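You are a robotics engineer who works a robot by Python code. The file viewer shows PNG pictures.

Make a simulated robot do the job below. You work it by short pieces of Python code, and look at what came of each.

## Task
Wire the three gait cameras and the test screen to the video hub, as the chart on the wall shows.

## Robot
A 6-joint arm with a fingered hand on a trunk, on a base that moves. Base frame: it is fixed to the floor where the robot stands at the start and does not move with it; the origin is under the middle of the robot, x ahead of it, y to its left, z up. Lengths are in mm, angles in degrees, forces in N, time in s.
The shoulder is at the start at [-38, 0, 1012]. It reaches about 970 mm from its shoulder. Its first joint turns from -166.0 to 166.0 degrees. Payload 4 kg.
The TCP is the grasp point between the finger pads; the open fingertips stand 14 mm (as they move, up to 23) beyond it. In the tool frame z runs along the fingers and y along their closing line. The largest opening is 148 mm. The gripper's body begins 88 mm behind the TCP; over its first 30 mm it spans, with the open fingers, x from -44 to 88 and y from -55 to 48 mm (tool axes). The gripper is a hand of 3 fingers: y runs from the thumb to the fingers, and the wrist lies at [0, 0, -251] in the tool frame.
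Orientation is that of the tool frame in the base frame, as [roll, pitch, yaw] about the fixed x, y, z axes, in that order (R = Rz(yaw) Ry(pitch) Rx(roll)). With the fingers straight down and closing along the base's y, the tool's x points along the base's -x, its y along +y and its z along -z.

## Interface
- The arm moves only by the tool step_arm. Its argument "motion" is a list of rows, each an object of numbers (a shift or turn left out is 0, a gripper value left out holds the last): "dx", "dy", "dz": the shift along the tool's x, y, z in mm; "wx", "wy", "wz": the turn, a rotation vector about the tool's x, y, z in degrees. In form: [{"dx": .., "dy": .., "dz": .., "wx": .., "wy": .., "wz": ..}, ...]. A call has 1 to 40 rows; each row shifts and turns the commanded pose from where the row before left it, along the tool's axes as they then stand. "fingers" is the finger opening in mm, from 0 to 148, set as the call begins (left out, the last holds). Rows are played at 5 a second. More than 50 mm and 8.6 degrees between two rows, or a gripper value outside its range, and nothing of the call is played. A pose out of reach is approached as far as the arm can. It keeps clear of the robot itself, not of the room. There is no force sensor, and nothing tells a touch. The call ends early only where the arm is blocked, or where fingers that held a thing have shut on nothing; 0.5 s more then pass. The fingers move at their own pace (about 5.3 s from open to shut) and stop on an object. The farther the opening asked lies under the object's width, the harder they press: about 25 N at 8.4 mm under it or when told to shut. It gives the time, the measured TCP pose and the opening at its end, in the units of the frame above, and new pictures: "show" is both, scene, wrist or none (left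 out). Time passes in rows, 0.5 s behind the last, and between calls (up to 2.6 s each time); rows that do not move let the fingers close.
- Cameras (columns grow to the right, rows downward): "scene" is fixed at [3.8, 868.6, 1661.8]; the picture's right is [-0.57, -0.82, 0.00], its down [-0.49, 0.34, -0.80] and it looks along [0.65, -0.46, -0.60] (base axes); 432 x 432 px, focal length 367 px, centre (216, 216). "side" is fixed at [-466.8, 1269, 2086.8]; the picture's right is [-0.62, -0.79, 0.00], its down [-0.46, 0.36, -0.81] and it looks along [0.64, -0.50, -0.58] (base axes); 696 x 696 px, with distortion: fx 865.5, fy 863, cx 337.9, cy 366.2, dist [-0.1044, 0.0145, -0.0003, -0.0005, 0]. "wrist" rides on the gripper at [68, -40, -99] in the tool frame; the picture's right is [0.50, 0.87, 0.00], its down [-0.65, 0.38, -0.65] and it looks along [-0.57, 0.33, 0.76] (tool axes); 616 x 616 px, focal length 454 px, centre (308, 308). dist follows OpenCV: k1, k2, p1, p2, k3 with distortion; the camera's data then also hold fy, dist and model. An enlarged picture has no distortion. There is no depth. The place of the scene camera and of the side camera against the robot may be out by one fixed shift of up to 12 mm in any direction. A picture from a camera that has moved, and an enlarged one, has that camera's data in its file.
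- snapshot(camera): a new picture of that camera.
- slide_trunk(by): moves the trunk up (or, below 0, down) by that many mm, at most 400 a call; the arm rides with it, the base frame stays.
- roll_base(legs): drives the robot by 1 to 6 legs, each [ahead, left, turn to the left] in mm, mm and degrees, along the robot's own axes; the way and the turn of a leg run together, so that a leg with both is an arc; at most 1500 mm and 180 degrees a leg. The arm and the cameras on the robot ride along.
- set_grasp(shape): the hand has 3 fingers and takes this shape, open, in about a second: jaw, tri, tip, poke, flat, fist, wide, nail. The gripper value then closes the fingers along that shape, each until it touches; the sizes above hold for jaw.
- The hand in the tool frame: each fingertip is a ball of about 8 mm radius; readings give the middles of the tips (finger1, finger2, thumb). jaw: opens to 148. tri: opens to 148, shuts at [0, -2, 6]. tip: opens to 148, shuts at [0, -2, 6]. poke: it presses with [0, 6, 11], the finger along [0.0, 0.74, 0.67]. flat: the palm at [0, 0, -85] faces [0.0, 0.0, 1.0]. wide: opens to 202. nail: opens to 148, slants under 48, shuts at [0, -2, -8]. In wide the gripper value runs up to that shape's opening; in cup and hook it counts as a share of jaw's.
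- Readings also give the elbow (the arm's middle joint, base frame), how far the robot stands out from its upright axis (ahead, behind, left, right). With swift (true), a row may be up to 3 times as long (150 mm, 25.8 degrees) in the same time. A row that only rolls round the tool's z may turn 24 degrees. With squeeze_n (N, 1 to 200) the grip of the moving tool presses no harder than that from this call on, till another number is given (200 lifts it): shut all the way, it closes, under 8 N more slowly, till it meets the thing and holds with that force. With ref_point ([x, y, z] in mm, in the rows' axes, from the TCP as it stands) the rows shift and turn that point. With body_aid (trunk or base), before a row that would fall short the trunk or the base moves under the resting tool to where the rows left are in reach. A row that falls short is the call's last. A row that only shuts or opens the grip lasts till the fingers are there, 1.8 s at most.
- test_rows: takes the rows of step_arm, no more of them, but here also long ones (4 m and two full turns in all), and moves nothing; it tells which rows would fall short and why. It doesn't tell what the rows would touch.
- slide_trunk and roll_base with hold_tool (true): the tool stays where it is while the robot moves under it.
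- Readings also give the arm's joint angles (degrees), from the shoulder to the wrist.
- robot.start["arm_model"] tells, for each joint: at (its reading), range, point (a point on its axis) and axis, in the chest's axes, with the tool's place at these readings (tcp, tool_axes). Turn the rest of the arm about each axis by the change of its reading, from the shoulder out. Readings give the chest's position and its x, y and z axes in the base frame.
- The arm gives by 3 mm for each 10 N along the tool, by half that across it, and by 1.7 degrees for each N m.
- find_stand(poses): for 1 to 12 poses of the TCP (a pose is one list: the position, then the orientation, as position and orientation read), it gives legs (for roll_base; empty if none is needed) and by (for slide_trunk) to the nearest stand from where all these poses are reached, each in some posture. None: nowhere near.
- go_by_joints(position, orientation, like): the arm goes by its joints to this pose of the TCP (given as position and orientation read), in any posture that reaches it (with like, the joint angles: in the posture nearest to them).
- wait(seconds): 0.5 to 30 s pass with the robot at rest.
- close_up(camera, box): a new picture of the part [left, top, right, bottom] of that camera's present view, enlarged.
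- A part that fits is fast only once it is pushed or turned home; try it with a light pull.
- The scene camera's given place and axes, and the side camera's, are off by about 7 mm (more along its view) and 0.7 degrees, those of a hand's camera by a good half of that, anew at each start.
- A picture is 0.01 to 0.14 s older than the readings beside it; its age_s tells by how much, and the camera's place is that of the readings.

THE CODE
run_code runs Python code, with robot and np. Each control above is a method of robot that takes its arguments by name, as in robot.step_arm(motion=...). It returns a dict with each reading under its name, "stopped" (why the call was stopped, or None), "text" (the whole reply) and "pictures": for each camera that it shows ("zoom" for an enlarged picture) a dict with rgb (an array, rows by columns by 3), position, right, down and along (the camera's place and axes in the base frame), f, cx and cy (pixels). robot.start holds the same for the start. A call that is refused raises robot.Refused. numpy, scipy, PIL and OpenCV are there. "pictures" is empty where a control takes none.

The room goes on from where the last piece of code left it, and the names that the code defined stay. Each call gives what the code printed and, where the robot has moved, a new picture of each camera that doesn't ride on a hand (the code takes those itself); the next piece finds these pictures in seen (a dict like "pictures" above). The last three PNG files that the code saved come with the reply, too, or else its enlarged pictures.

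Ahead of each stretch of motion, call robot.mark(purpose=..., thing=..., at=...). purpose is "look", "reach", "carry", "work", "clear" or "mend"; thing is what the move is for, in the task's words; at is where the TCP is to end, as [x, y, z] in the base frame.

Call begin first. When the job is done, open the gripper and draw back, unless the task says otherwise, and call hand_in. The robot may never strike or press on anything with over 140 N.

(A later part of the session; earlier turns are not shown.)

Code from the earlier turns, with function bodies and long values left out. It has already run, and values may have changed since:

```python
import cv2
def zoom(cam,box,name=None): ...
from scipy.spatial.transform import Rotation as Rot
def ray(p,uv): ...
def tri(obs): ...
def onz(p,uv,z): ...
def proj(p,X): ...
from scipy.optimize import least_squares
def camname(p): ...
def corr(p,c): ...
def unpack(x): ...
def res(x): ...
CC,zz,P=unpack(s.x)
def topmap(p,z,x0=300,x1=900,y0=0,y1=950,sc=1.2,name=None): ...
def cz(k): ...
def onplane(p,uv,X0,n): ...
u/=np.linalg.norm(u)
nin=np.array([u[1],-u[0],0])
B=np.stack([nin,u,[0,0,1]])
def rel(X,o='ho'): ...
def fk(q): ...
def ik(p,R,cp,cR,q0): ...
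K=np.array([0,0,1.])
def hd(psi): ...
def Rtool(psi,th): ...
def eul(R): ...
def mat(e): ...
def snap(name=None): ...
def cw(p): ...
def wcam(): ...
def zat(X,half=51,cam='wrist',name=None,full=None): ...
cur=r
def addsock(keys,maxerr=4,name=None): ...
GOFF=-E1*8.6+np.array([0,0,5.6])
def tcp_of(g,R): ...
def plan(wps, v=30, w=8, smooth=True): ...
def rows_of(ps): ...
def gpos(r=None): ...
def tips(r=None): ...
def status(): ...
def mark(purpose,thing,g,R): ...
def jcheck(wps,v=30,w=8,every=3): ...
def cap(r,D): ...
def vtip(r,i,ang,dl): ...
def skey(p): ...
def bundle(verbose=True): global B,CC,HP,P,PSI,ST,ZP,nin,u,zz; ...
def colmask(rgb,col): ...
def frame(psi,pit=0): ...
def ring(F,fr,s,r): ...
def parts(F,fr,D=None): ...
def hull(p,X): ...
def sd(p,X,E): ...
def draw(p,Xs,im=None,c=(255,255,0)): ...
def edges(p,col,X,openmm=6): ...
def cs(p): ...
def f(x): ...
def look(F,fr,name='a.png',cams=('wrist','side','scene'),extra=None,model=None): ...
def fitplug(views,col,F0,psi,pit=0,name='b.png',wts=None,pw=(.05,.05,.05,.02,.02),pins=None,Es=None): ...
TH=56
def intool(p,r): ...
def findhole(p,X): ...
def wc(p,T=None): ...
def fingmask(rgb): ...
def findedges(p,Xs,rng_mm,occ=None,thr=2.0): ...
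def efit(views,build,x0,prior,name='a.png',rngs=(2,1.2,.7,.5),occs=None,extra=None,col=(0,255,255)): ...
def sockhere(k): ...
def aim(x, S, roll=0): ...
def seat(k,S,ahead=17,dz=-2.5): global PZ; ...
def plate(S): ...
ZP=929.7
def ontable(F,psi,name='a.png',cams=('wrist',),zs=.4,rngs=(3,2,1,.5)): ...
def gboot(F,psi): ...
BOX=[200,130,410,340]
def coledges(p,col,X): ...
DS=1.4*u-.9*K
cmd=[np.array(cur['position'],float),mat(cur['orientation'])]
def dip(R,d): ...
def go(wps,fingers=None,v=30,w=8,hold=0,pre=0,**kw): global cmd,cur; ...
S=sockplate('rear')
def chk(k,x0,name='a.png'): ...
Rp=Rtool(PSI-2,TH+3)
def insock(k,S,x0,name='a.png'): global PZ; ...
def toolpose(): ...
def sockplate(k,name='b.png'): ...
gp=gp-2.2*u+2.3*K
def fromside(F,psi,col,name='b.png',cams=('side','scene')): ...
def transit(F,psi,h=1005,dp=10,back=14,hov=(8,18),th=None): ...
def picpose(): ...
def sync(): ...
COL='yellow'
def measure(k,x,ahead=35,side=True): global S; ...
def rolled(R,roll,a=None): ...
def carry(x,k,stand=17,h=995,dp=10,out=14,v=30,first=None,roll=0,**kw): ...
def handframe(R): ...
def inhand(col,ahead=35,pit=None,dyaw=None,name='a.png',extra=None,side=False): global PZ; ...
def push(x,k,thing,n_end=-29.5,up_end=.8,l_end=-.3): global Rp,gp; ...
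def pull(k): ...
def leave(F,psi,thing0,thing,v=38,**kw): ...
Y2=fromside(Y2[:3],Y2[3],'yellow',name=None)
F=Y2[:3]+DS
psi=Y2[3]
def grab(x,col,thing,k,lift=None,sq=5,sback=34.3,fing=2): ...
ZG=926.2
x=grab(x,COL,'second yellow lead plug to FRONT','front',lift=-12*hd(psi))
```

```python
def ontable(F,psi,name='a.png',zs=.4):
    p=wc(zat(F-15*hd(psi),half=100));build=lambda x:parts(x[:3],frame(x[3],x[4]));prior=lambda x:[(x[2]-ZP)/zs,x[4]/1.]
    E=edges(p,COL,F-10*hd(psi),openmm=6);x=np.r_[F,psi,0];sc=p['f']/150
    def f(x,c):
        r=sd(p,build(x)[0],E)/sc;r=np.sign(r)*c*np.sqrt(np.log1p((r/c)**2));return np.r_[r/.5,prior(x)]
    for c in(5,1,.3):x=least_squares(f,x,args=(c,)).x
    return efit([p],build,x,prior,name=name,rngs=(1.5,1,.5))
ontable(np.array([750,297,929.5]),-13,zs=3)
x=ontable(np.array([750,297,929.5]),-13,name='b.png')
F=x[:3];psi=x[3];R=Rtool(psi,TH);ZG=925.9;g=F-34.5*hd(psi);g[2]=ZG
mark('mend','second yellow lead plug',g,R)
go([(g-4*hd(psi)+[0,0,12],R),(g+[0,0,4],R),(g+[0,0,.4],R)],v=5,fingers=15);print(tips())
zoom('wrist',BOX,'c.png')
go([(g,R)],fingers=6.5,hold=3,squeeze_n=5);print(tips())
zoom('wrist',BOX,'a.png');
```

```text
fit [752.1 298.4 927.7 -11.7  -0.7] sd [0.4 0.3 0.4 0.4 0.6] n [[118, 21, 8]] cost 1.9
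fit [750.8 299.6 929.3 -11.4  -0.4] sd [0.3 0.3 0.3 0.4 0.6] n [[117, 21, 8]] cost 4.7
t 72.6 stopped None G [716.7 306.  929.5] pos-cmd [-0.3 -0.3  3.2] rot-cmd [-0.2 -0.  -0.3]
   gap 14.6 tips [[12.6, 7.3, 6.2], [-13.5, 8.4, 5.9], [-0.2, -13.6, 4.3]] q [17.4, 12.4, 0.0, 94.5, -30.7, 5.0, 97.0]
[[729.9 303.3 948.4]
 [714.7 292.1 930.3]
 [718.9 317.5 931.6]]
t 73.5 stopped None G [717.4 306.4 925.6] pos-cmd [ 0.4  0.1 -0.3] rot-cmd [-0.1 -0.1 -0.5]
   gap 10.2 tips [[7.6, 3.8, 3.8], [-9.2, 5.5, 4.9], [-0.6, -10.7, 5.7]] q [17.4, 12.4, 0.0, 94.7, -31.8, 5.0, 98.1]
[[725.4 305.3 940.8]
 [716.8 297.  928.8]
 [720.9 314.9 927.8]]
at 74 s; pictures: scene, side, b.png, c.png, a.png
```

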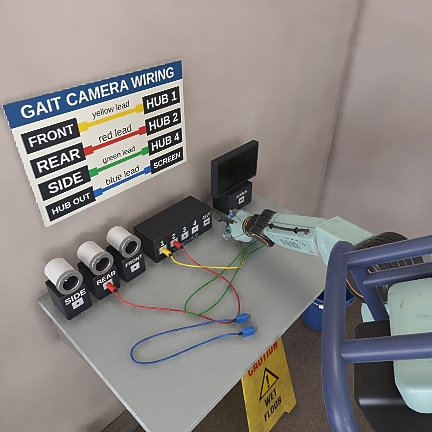

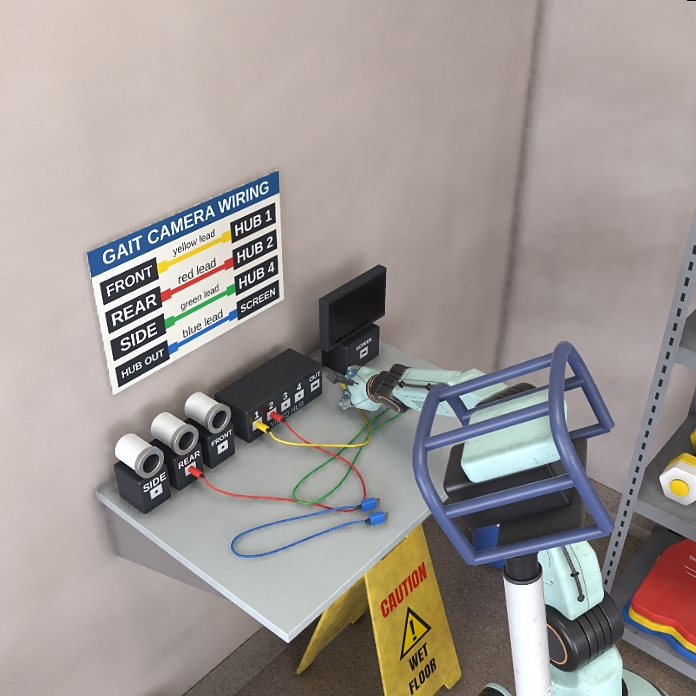

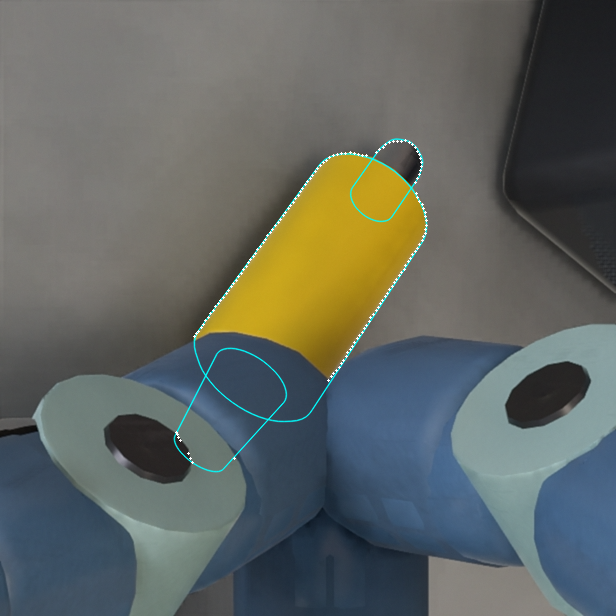

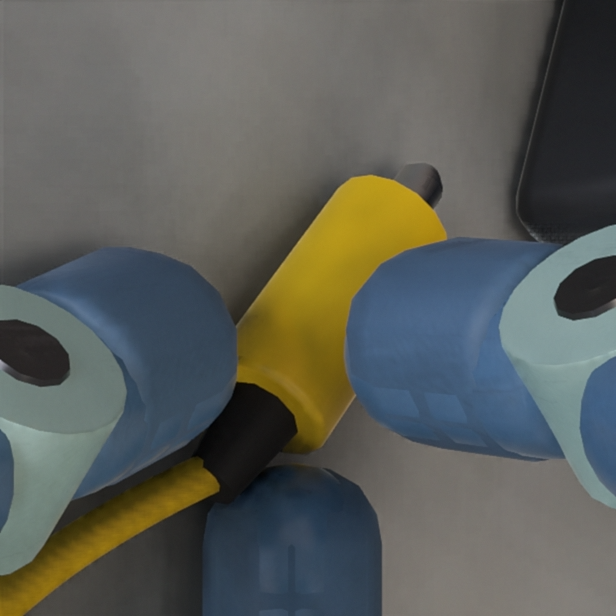

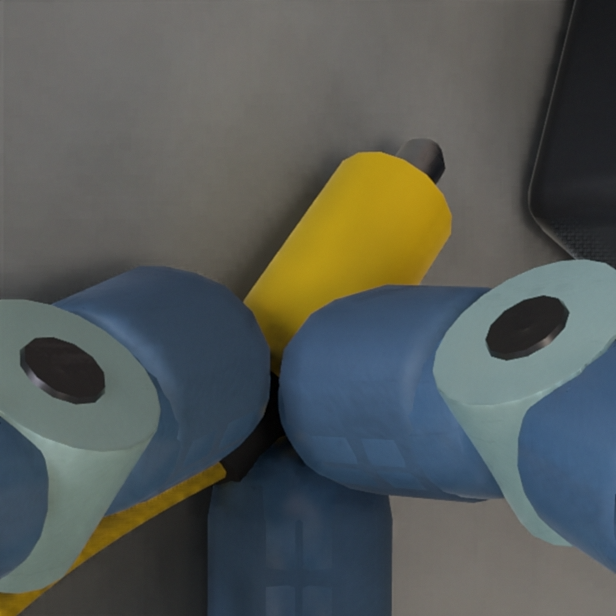

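```python
mark('carry','second yellow lead plug to FRONT',P['front']-50*nin,Rtool(PSI,TH))
go([(g+[0,0,15]-12*hd(psi),dip(R,3))],v=9)
x=inhand(COL,35)
```

```text
t 74.8 stopped None G [704.7 309.3 940. ] pos-cmd [-0.5  0.5 -0.9] rot-cmd [ 0.1  0.  -0.1]
   gap 9.0 tips [[7.5, 2.7, 4.8], [-8.2, 6.1, 4.8], [-0.6, -10.7, 5.7]] q [17.7, 10.4, 0.0, 93.3, -8.1, 10.6, 74.4]
fit [741.8 301.2 935.4 -11.9  -9.7] sd [0.3 0.3 0.4 0.4 0.6] n [[74, 17, 18]] cost 2.1
F ahead 36.6, axis at pinch l 0.1 up -2.1, in hand yaw -0.5 pitch -6.6
at 75 s; pictures: scene, side, a.png
```

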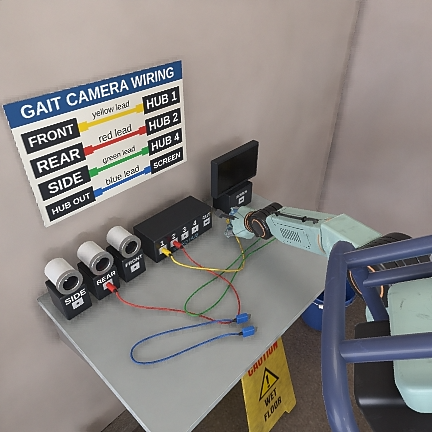

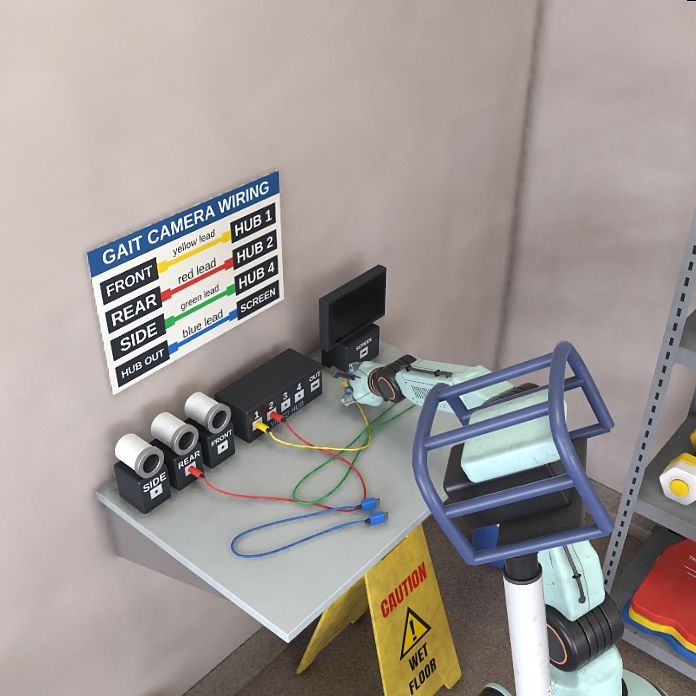

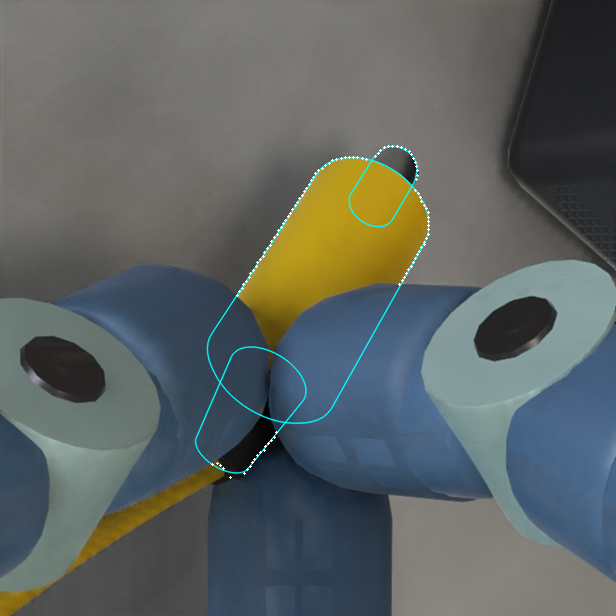

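```python
DS=.8*nin+2.6*u-1.8*K
g0=cmd[0]+cmd[1]@GOFF
carry(x,'front',h=1003,dp=10,out=20,first=(g0-10*nin+10*u+[0,0,20],dip(cmd[1],4)),roll=-10,v=28)
x=measure('front',x)
```

```text
t 79.6 stopped None G [643.6 639.4 959.6] pos-cmd [ 1.1  1.4 -0.1] rot-cmd [0.  0.2 0. ]
   gap 9.5 tips [[5.9, 2.2, 3.9], [-8.2, 6.1, 4.8], [-0.6, -10.7, 5.7]] q [-19.1, 6.5, 0.0, 102.6, -101.0, 21.9, 159.0]
fit [-1.7  1.8] sd [0. 0.] n [[165]] cost 4.8
front plate - model (n,l,z) [ 0.2  1.9 -1.6]
fit [677.7 650.9 958.2  19.4  -4.5] sd [0.4 0.2 0.3 0.5 0.5] n [[80, 19, 21]] cost 3.5
F ahead 35.7, axis at pinch l 0.2 up -2.0, in hand yaw 8.1 pitch -9.7
tip - socket [-8.   7.5 -3.3] yaw err 8.2
at 80 s; pictures: scene, side, a.png, c.png
```

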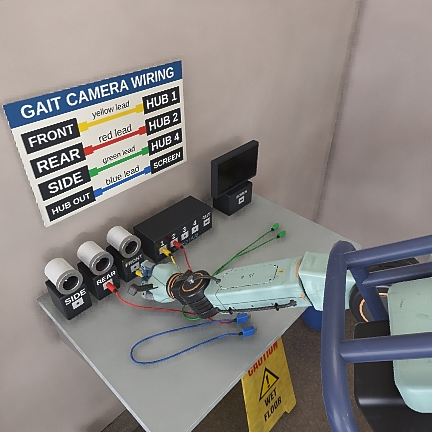

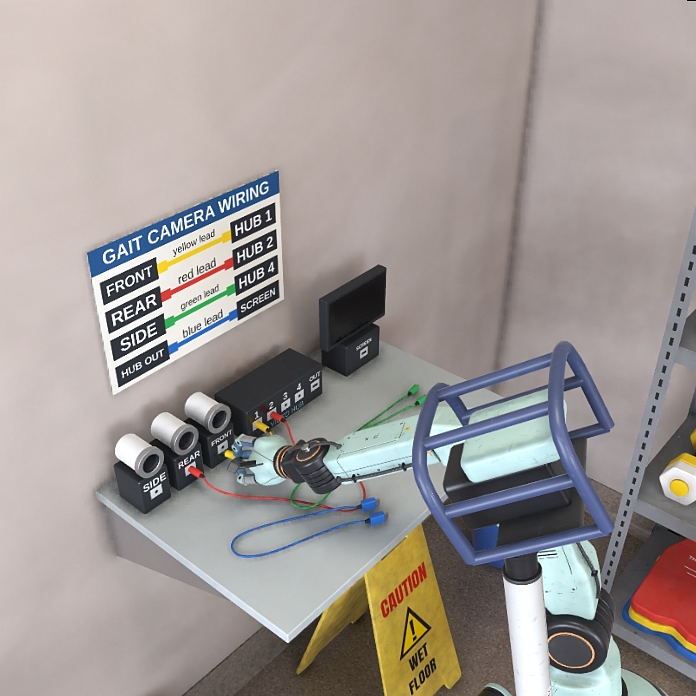

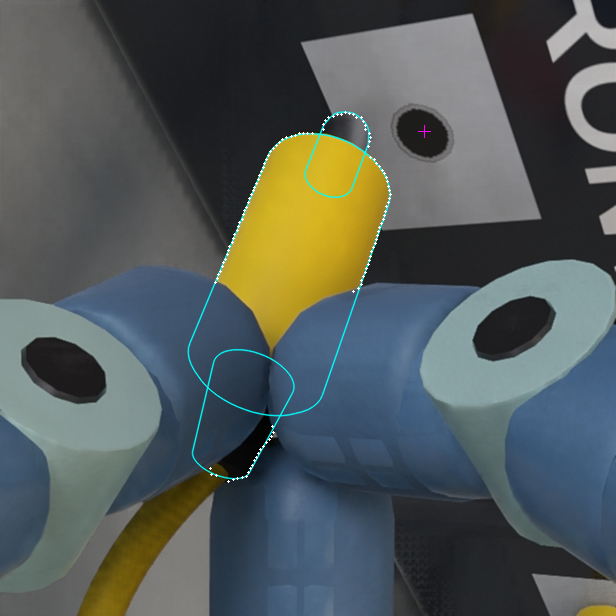

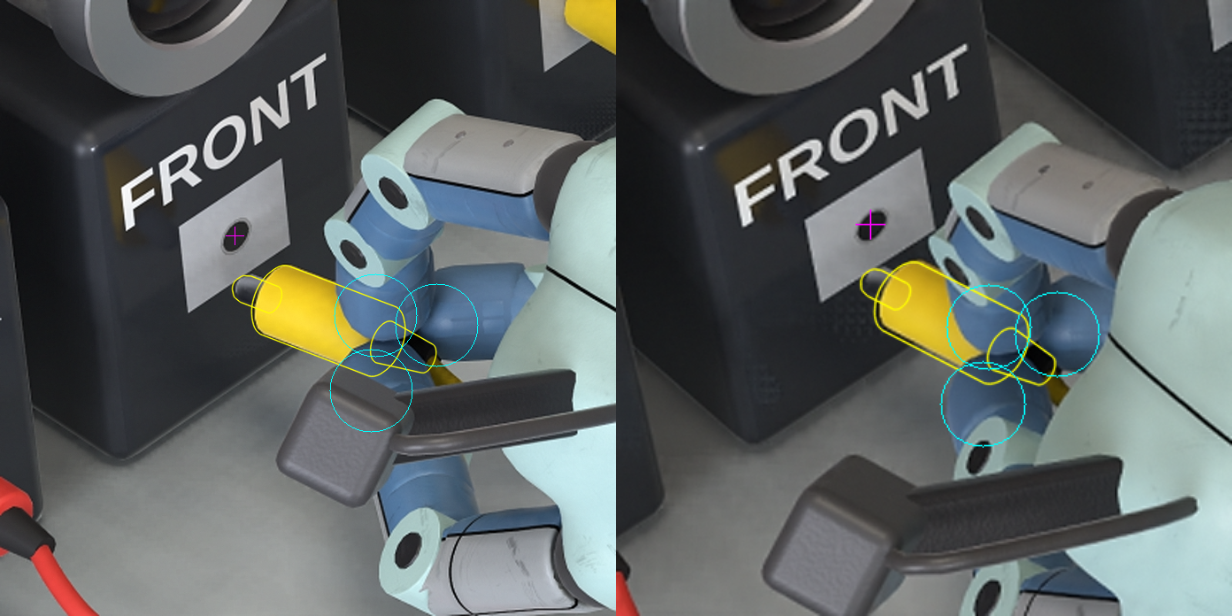

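```python
gh,Rh=aim(x,S,roll=-5)
go([(gh-13*nin,Rh)],v=4,w=4,hold=1)
x=measure('front',x)
```

```text
t 80.8 stopped None G [646.  637.  959.4] pos-cmd [-0.4 -0.8  0. ] rot-cmd [-0.   0.2 -0.2]
   gap 9.5 tips [[5.9, 2.2, 3.9], [-8.2, 6.1, 4.8], [-0.6, -10.7, 5.7]] q [-24.0, 9.9, 0.0, 101.9, -105.1, 37.7, 164.4]
fit [-2.2  2.6] sd [0.  0.1] n [[156]] cost 4.8
front plate - model (n,l,z) [ 0.6  2.4 -2.4]
fit [682.3 645.3 961.2  12.2   0.7] sd [0.4 0.2 0.2 0.5 0.5] n [[82, 19, 23]] cost 3.7
F ahead 35.7, axis at pinch l 0.1 up -2.1, in hand yaw 9.1 pitch -8.8
tip - socket [-4.9 -0.4  1.3] yaw err 1.0
at 81 s; pictures: scene, side, a.png, c.png
```

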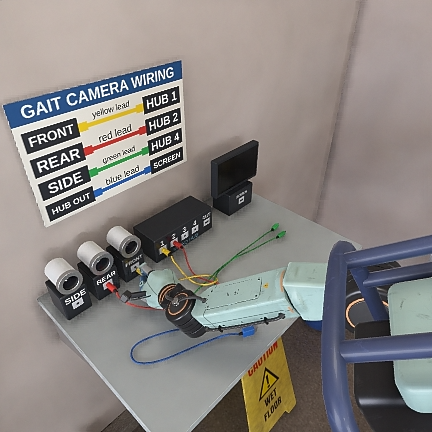

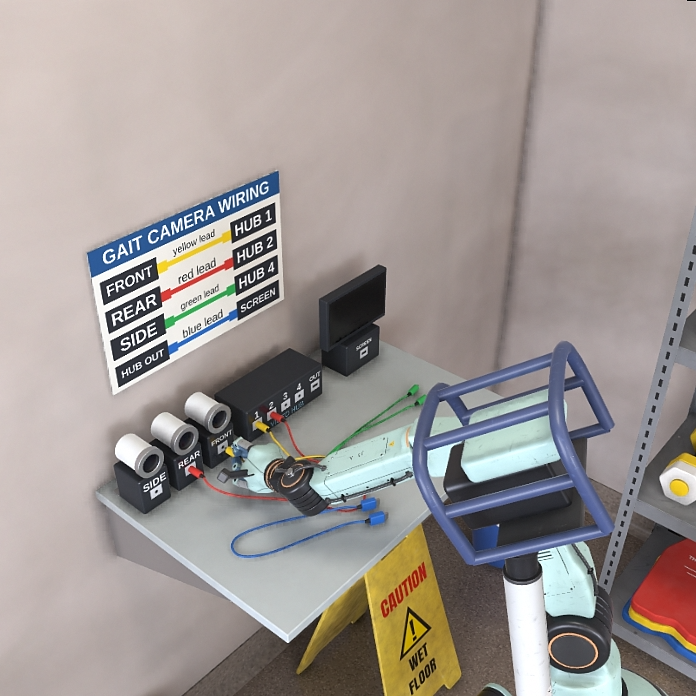

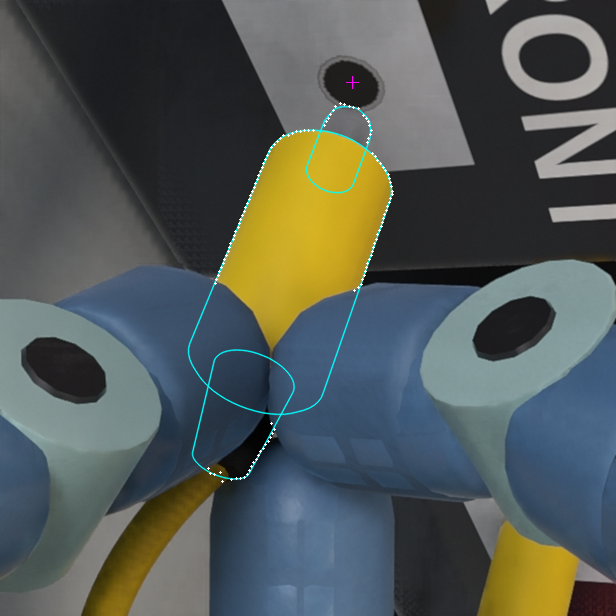

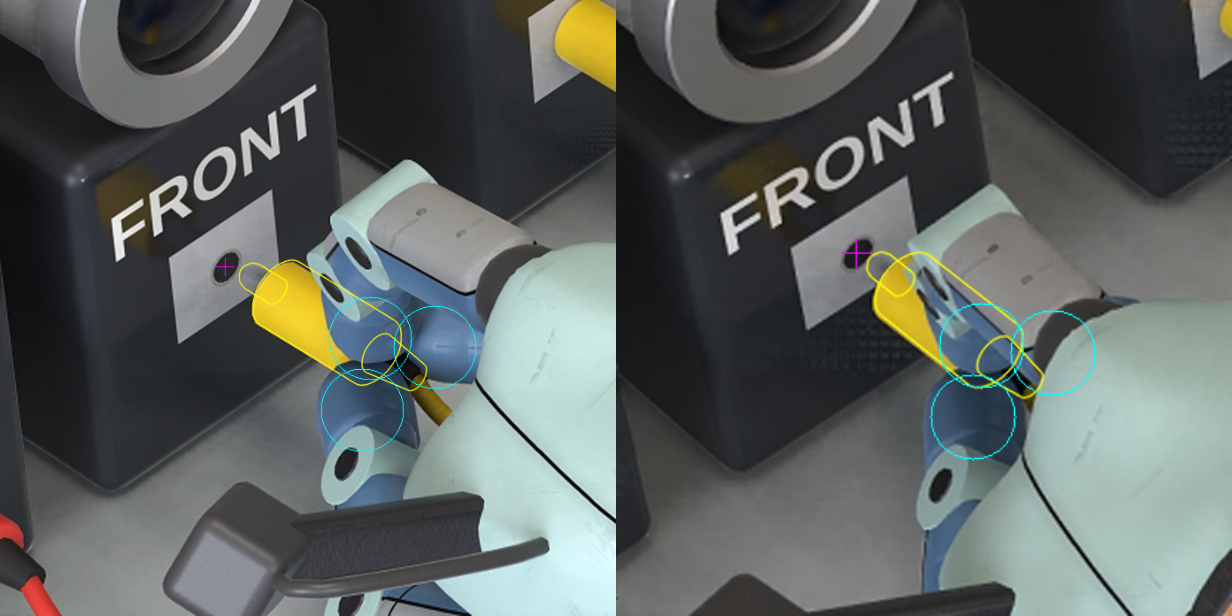

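```python
push(x,'front','second yellow lead plug into FRONT');look(P['front'],frame(PSI),name='c.png',cams=('side','scene'));
```

```text
entry G [-36.6   0.2  -1.4]
t 83.1 stopped None G [664.2 642.9 960.1] pos-cmd [-3.  -0.3 -0.7] rot-cmd [-0.  -0.  -0.2]
   gap 8.9 tips [[4.7, 3.8, 2.8], [-10.4, 5.6, 5.0], [0.4, -9.5, 4.2]] q [-20.9, 10.7, 0.0, 98.7, -103.7, 29.3, 159.0]
fit [-2.6  2.2] sd [0.  0.1] n [[114]] cost 3.1
front plate - model (n,l,z) [ 1.   2.6 -2. ]
fit [-0.2 -2.2 -3.7 -0.  -0.1] sd [0.5 0.8 0.6 0.3 0.2] n [[75, 0, 21]] cost 2.5
OUT by -0.2 yaw -2.2 pitch -3.7 give [-3.   0.3 -0.7] tips [[-29.1, 2.4, 14.0], [-32.8, -9.1, 4.4], [-31.8, 9.4, 2.1]]
at 83 s; pictures: scene, side, a.png, c.png
```

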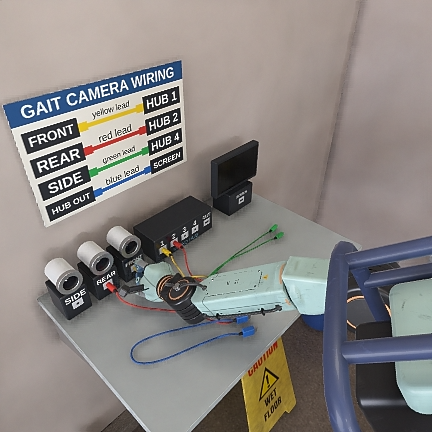

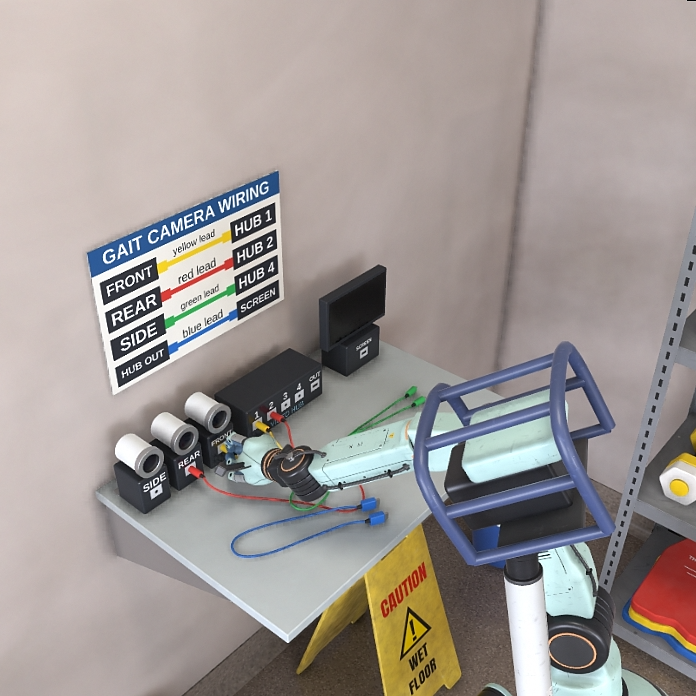

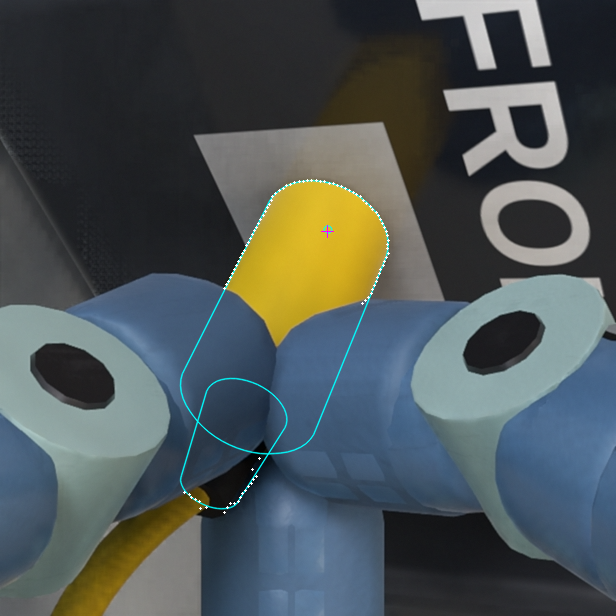

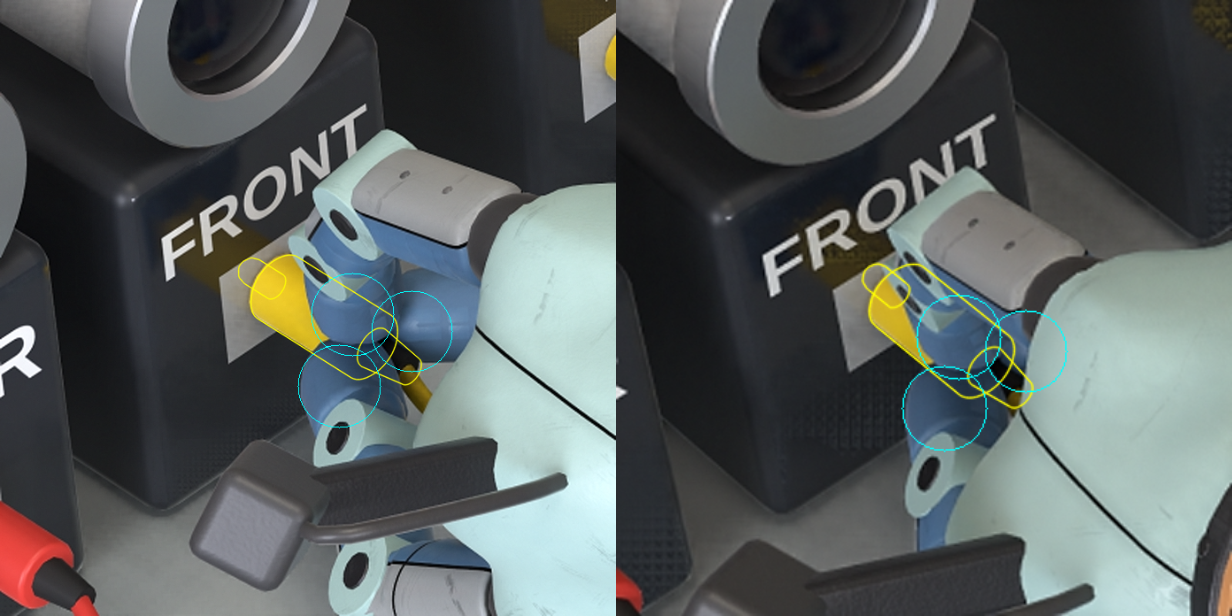

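```python
pull('front')
sp=cs(seen['side'])
G1=fromside(onz(sp,(415,388),930),-72,'green',name='a.png');G2=fromside(onz(sp,(422,399),930),-75,'green',name='b.png',cams=('scene',))
```

```text
t 84.3 stopped None G [660.7 641.9 960.1] pos-cmd [0.7 0.2 0. ] rot-cmd [-0.1 -0.2 -0.2]
   gap 9.0 tips [[5.6, 4.2, 3.6], [-7.9, 6.1, 5.0], [0.0, -9.6, 5.0]] q [-21.1, 10.1, 0.0, 99.8, -104.8, 29.6, 160.2]
fit [-1.7  2.1] sd [0.  0.1] n [[116]] cost 3.6
front plate - model (n,l,z) [ 0.4  1.9 -1.9]
fit [-0.2 -1.8 -0.9 -0.  -0.2] sd [0.5 1.  1.2 0.3 0.2] n [[85, 0, 8]] cost 2.0
OUT by -0.2 yaw -1.8 pitch -0.9 give [0.8 0.1 0. ] tips [[-31.1, 3.1, 14.4], [-34.8, -7.3, 6.2], [-34.4, 9.6, 1.4]]
fit [637.7 186.8 930.2 -74.2   0.4] sd [0.1 0.1 0.1 0.2 0.2] n [[136, 19, 28], [135, 20, 29]] cost 23.7
fit [598.3 196.7 930.2 -83.7   0.4] sd [0.1 0.1 0.1 0.2 0.3] n [[139, 22, 35]] cost 10.0
at 84 s; pictures: scene, side, c.png, a.png, b.png
```

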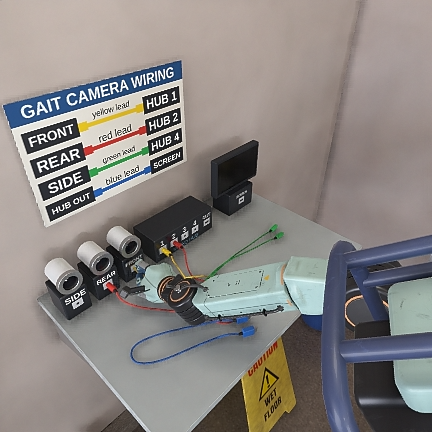

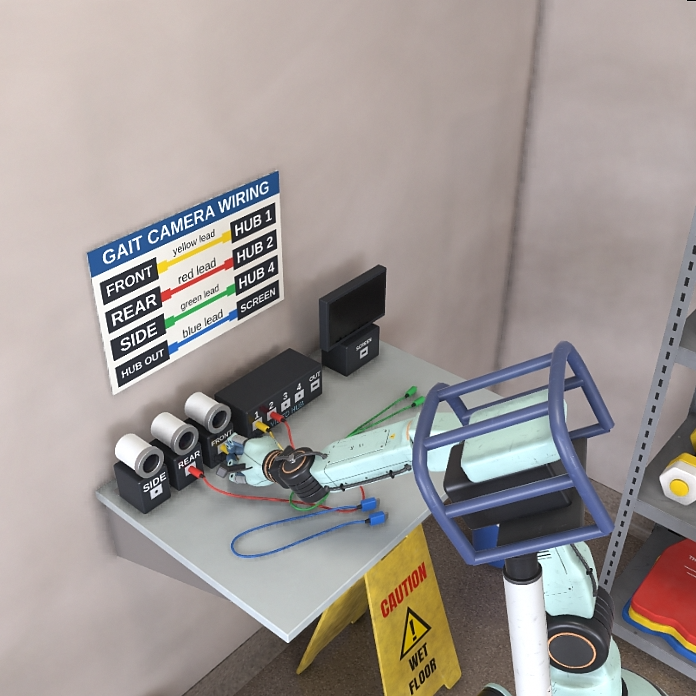

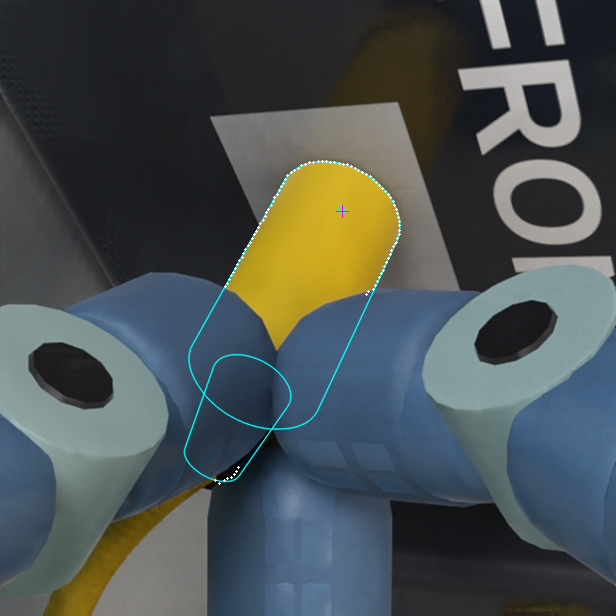

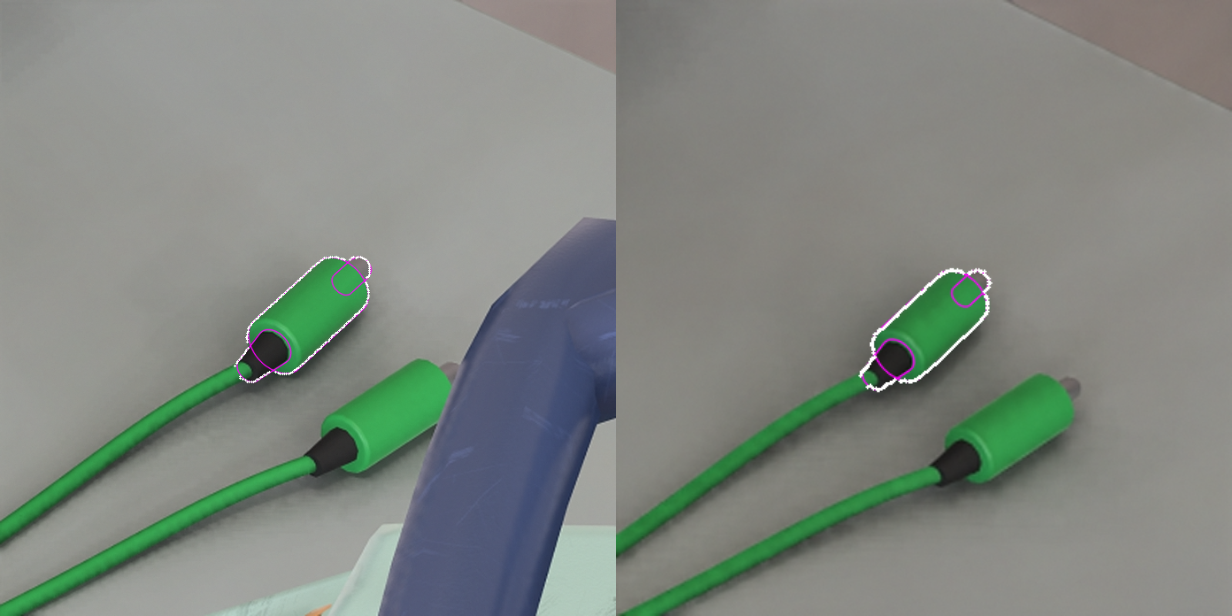

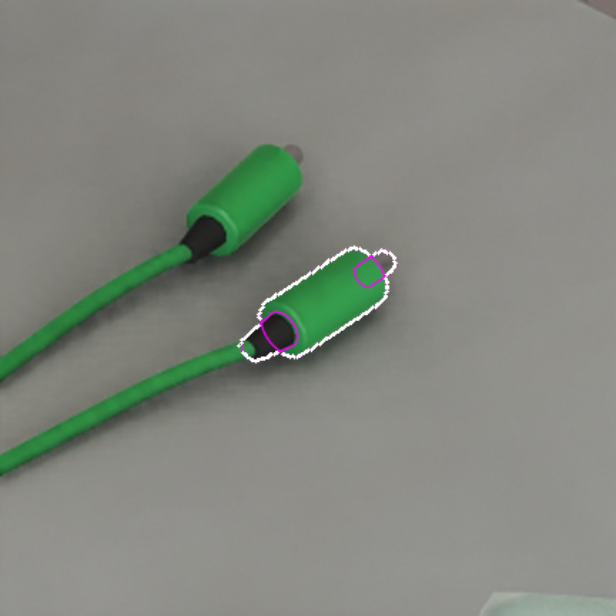

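```python
COL='green';ZP=929.0
F=G1[:3]+DS;psi=G1[3]
leave(F,psi,'yellow lead plug in FRONT','green lead plug',dp=12,h=1010)
ontable(F,psi,zs=3,name=None);x=ontable(F,psi);snap('b.png');zoom('side',[180,370,400,590],'c.png');
```

```text
t 85.1 stopped None G [660.4 642.3 959.9] pos-cmd [ 0.4  0.6 -0.2] rot-cmd [-0.1 -0.2 -0.2]
   gap 14.2 tips [[12.2, 8.6, 6.0], [-13.0, 8.1, 6.5], [0.6, -15.7, 5.8]] q [-21.2, 10.1, 0.0, 99.8, -104.8, 29.6, 160.2]
t 88.5 stopped None G [626.9 230.4 944.7] pos-cmd [ 0.6 -0.3  0.8] rot-cmd [ 0.2  0.1 -0.2]
   gap 14.8 tips [[13.3, 8.1, 5.2], [-13.0, 8.1, 6.5], [0.6, -15.7, 5.8]] q [7.9, 19.5, 0.0, 78.9, -58.8, 67.5, 161.8]
fit [639.2 188.5 926.8 -74.2  -0.3] sd [0.2 0.7 0.6 0.5 0.7] n [[112, 22, 1]] cost 1.6
fit [639.7 190.5 928.6 -74.2  -0. ] sd [0.1 0.4 0.4 0.5 0.7] n [[113, 23, 0]] cost 4.3
at 89 s; pictures: scene, side, a.png, b.png, c.png
```

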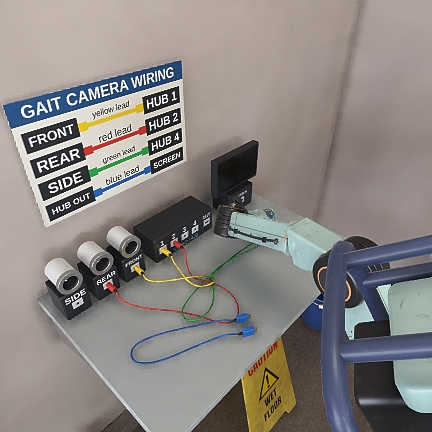

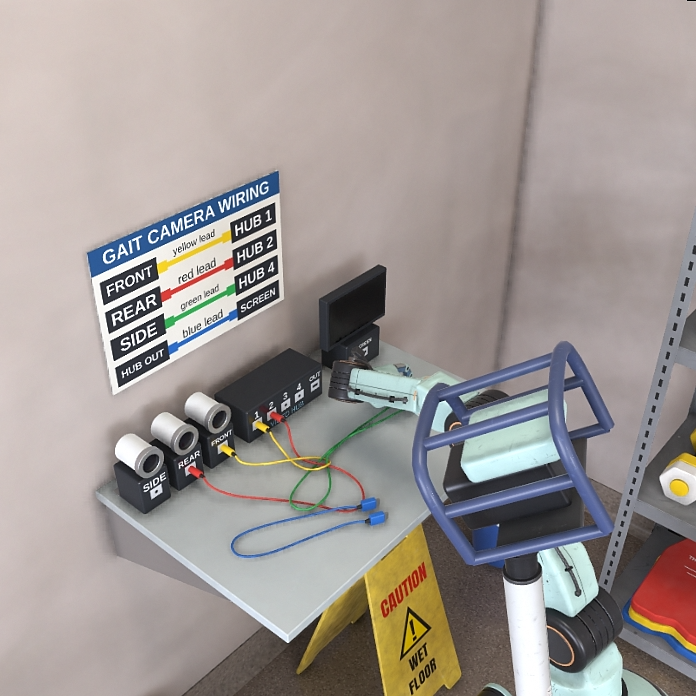

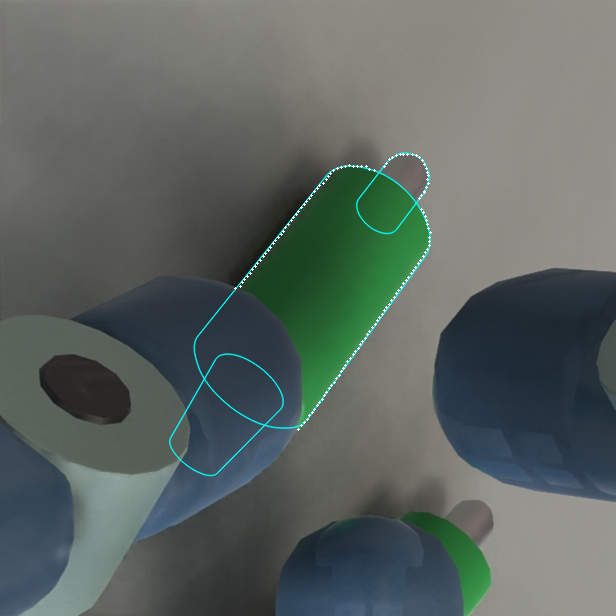

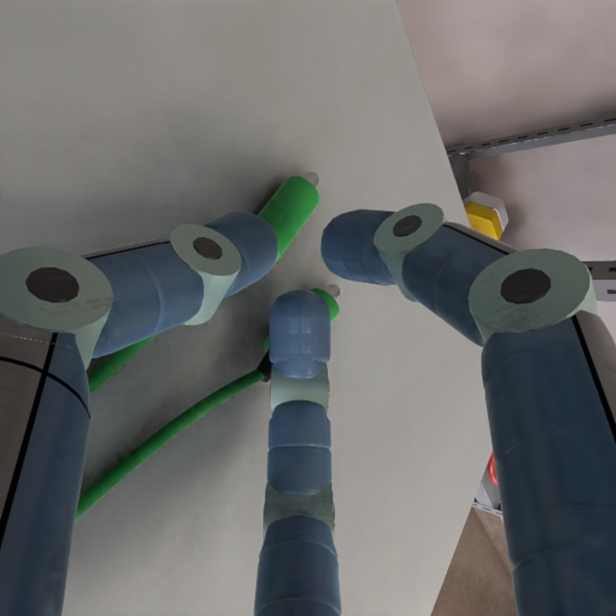

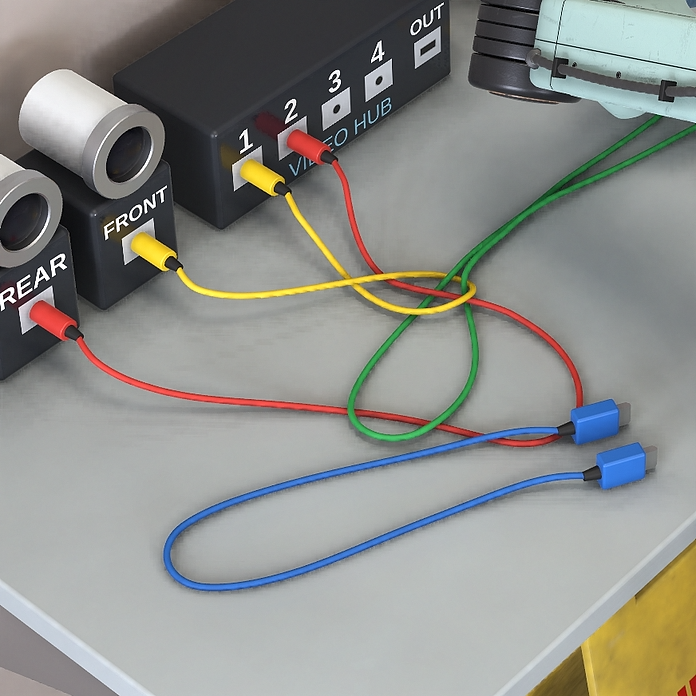

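```python
def grab(x,thing,k,zg,sback=34.5,fing=6.5,th=None):
    F=x[:3];psi=x[3];R=Rtool(psi,th or TH);g=F-sback*hd(psi);g[2]=zg
    go([(g+[0,0,4],R),(g+[0,0,.4],R)],v=7)
    go([(g,R)],fingers=fing,hold=3,squeeze_n=5);print(tips())
    mark('carry',thing,P[k]-50*nin,Rtool(PSI,TH))
    go([(g+[0,0,16]-10*hd(psi),R)],v=9)
    return inhand(COL,35)
x[:2]=[639.5,189.7]
x=grab(x,'green lead plug to HUB 4','h4',925.3)
```

```text
t 89.8 stopped None G [630.1 222.7 927.3] pos-cmd [ 0.  -0.2  1.6] rot-cmd [ 0.1  0.1 -0.2]
   gap 15.1 tips [[13.3, 8.1, 5.2], [-12.7, 7.8, 5.5], [0.6, -15.7, 5.8]] q [8.5, 20.7, 0.0, 79.7, -59.5, 65.8, 163.3]
t 91.0 stopped None G [630.3 223.3 926.2] pos-cmd [0.2 0.4 0.9] rot-cmd [ 0.1  0.1 -0.2]
   gap 9.2 tips [[7.9, 4.0, 4.3], [-7.7, 6.4, 5.2], [-0.3, -11.2, 4.5]] q [8.5, 20.7, 0.0, 79.9, -59.6, 65.7, 163.6]
[[633.2 215.  941.4]
 [622.  218.3 930.7]
 [639.7 225.2 929.1]]
t 92.4 stopped None G [627.9 232.8 942. ] pos-cmd [0.5 0.2 0.7] rot-cmd [ 0.2 -0.  -0. ]
   gap 7.9 tips [[7.9, 4.0, 4.3], [-7.7, 6.4, 5.2], [-0.3, -11.2, 4.5]] q [7.5, 19.8, 0.0, 78.9, -58.9, 67.6, 162.3]
fit [ 622.3  175.2  900.3 -154.9  -65.9] sd [0.5 1.1 1.  2.  0.5] n [[60, 0, 1]] cost 63.6
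F ahead 52.9, axis at pinch l 0.5 up 3.4, in hand yaw -23.1 pitch -52.3
at 93 s; pictures: scene, side, a.png
```

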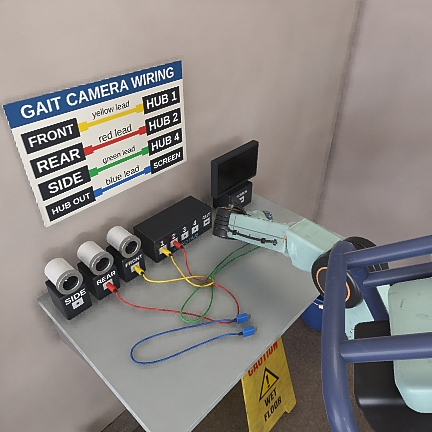

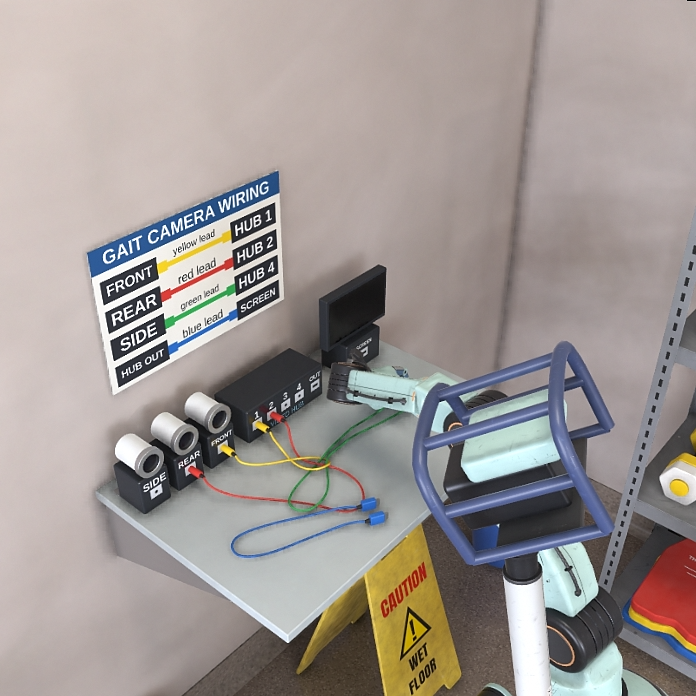

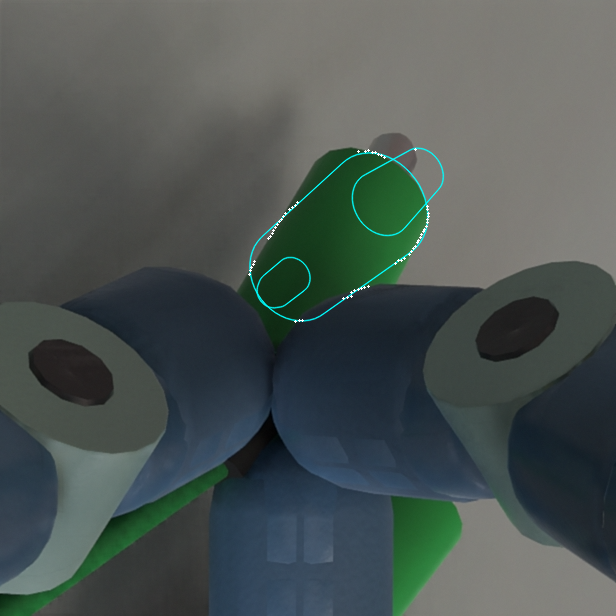

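```python
def colmask(rgb,col):
    h=cv2.cvtColor(cv2.GaussianBlur(rgb,(0,0),1),cv2.COLOR_RGB2HSV).astype(int);H,S,V=h[...,0],h[...,1],h[...,2]
    if col=='red':return ((H<9)|(H>170))&(S>95)&(V>60)
    if col=='yellow':return (H>17)&(H<33)&(S>120)&(V>70)
    if col=='green':return (H>48)&(H<80)&(S>90)&(V>16)
    if col=='blue':return (H>103)&(H<120)&(S>135)&(V>70)
def fingmask(rgb):
    h=cv2.cvtColor(cv2.GaussianBlur(rgb,(0,0),1.2),cv2.COLOR_RGB2HSV).astype(int)
    f=(h[...,0]>97)&(h[...,0]<118)&(h[...,1]>60)&(h[...,2]>24)
    f|=(h[...,0]>62)&(h[...,0]<95)&(h[...,1]>18)&(h[...,1]<70)&(h[...,2]>150)
    return cv2.morphologyEx(f.astype(np.uint8),cv2.MORPH_OPEN,np.ones((9,9)))
x=inhand(COL,35,name='b.png')
assert abs(x[4])<14 and abs(x[3]-psi)<12 and x[2]>935
g0=cmd[0]+cmd[1]@GOFF
carry(x,'h4',h=980,dp=12,out=0,roll=10,v=26)
x=measure('h4',x)
```

```text
fit [ 625.1  199.6  920.9 -172.2  -56.4] sd [0.3 1.2 1.  2.4 0.5] n [[80, 0, 5]] cost 75.9
F ahead 24.3, axis at pinch l 1.9 up -4.1, in hand yaw -31.4 pitch -47.7
Traceback (most recent call last):
  File "code72", line 14, in <module>
    assert abs(x[4])<14 and abs(x[3]-psi)<12 and x[2]>935
           ^^^^^^^^^^^^^^^^^^^^^^^^^^^^^^^^^^^^^^^^^^^^^^
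AssertionError
at 93 s; pictures: b.png
```

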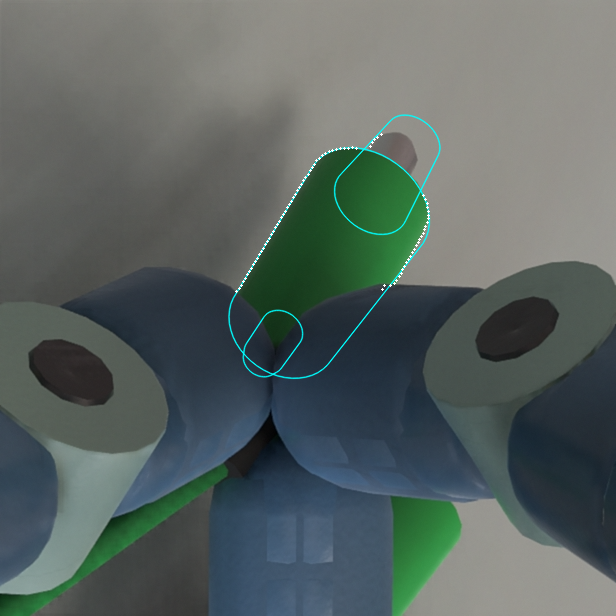

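```python
_edges=edges
def edges(p,col,X,openmm=6):
    E=_edges(p,col,X,openmm)
    if not len(E): return E
    bad=cv2.dilate(fingmask(p['rgb']),np.ones((17,17)));return E[bad[E[:,1].astype(int),E[:,0].astype(int)]==0]
def inhand(col,ahead=35,pit=None,dyaw=None,name='a.png',extra=None,side=False):
    global PZ
    pos,R=toolpose();PZ=wc(zoom('wrist',BOX));T=pos+np.array(cur['fingertips'])@R.T
    a0,l,up=handframe(R);mid=(T[1]+T[2])/2;mid=mid-.5*l*((mid-pos)@l)
    psi0=np.degrees(np.arctan2(a0[1],a0[0]));pit0=np.degrees(np.arcsin(a0[2]))-5
    def prior(x,s=10):
        a=frame(x[3],x[4])[0];c=x[:3]-a*((x[:3]-mid)@a)
        return [(c-mid)@l/.5,((c-mid)@up+1.5)/1.5,(x[3]-psi0)/s,(x[4]-pit0)/s,((x[:3]-mid)@a-ahead)/(s/2)]
    build=lambda x:parts(x[:3],frame(x[3],x[4]))
    x0=np.r_[mid+ahead*frame(psi0,pit0)[0],psi0,pit0]
    E=edges(PZ,col,x0[:3]-10*a0,openmm=5);sc=PZ['f']/140
    def f(x,c):
        r=sd(PZ,build(x)[0],E)/sc;r=np.sign(r)*c*np.sqrt(np.log1p((r/c)**2));return np.r_[r/.5,prior(x,3)]
    for c in(2,1,.3):x0=least_squares(f,x0,args=(c,)).x
    x=efit([PZ],build,x0,prior,name=name,extra=extra,rngs=(1.5,1,.7,.5))
    fr=frame(x[3],x[4]);c=x[:3]-fr[0]*((x[:3]-mid)@fr[0])-mid
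    print('F ahead %.1f, axis at pinch l %.1f up %.1f, in hand yaw %.1f pitch %.1f'%((x[:3]-mid)@fr[0],c@l,c@up,np.degrees(fr[0]@l),np.degrees(fr[0]@up)))
    return x
x=inhand(COL,35,name='b.png')
assert abs(x[4])<14 and abs(x[3]-psi)<12 and x[2]>935
g0=cmd[0]+cmd[1]@GOFF
carry(x,'h4',h=980,dp=12,out=0,roll=10,v=26)
x=measure('h4',x)
```

```text
fit [639.1 197.1 939.7 -71.7  -5. ] sd [0.1 0.4 0.4 0.4 0.6] n [[77, 19, 20]] cost 2.9
F ahead 36.1, axis at pinch l -0.2 up -2.4, in hand yaw 2.5 pitch -4.9
t 96.7 stopped None G [686.6 420.7 958.5] pos-cmd [ 0.6  0.2 -0.4] rot-cmd [ 0.   0.1 -0.2]
   gap 7.8 tips [[6.7, 3.3, 3.7], [-8.9, 5.9, 4.0], [-0.3, -11.2, 4.5]] q [17.3, 6.2, 0.0, 102.1, 95.3, 21.7, -26.4]
fit [-2.1  0.7] sd [0. 0.] n [[180]] cost 3.1
h4 plate - model (n,l,z) [ 0.3  2.1 -0.5]
fit [722.9 426.6 960.    9.8   0.1] sd [0.4 0.1 0.4 0.3 0.7] n [[75, 19, 19]] cost 3.4
F ahead 36.7, axis at pinch l 0.1 up -2.3, in hand yaw 1.3 pitch -4.5
tip - socket [-7.1 -0.4 -1.8] yaw err -1.4
at 99 s; pictures: scene, side, b.png, a.png, c.png
```

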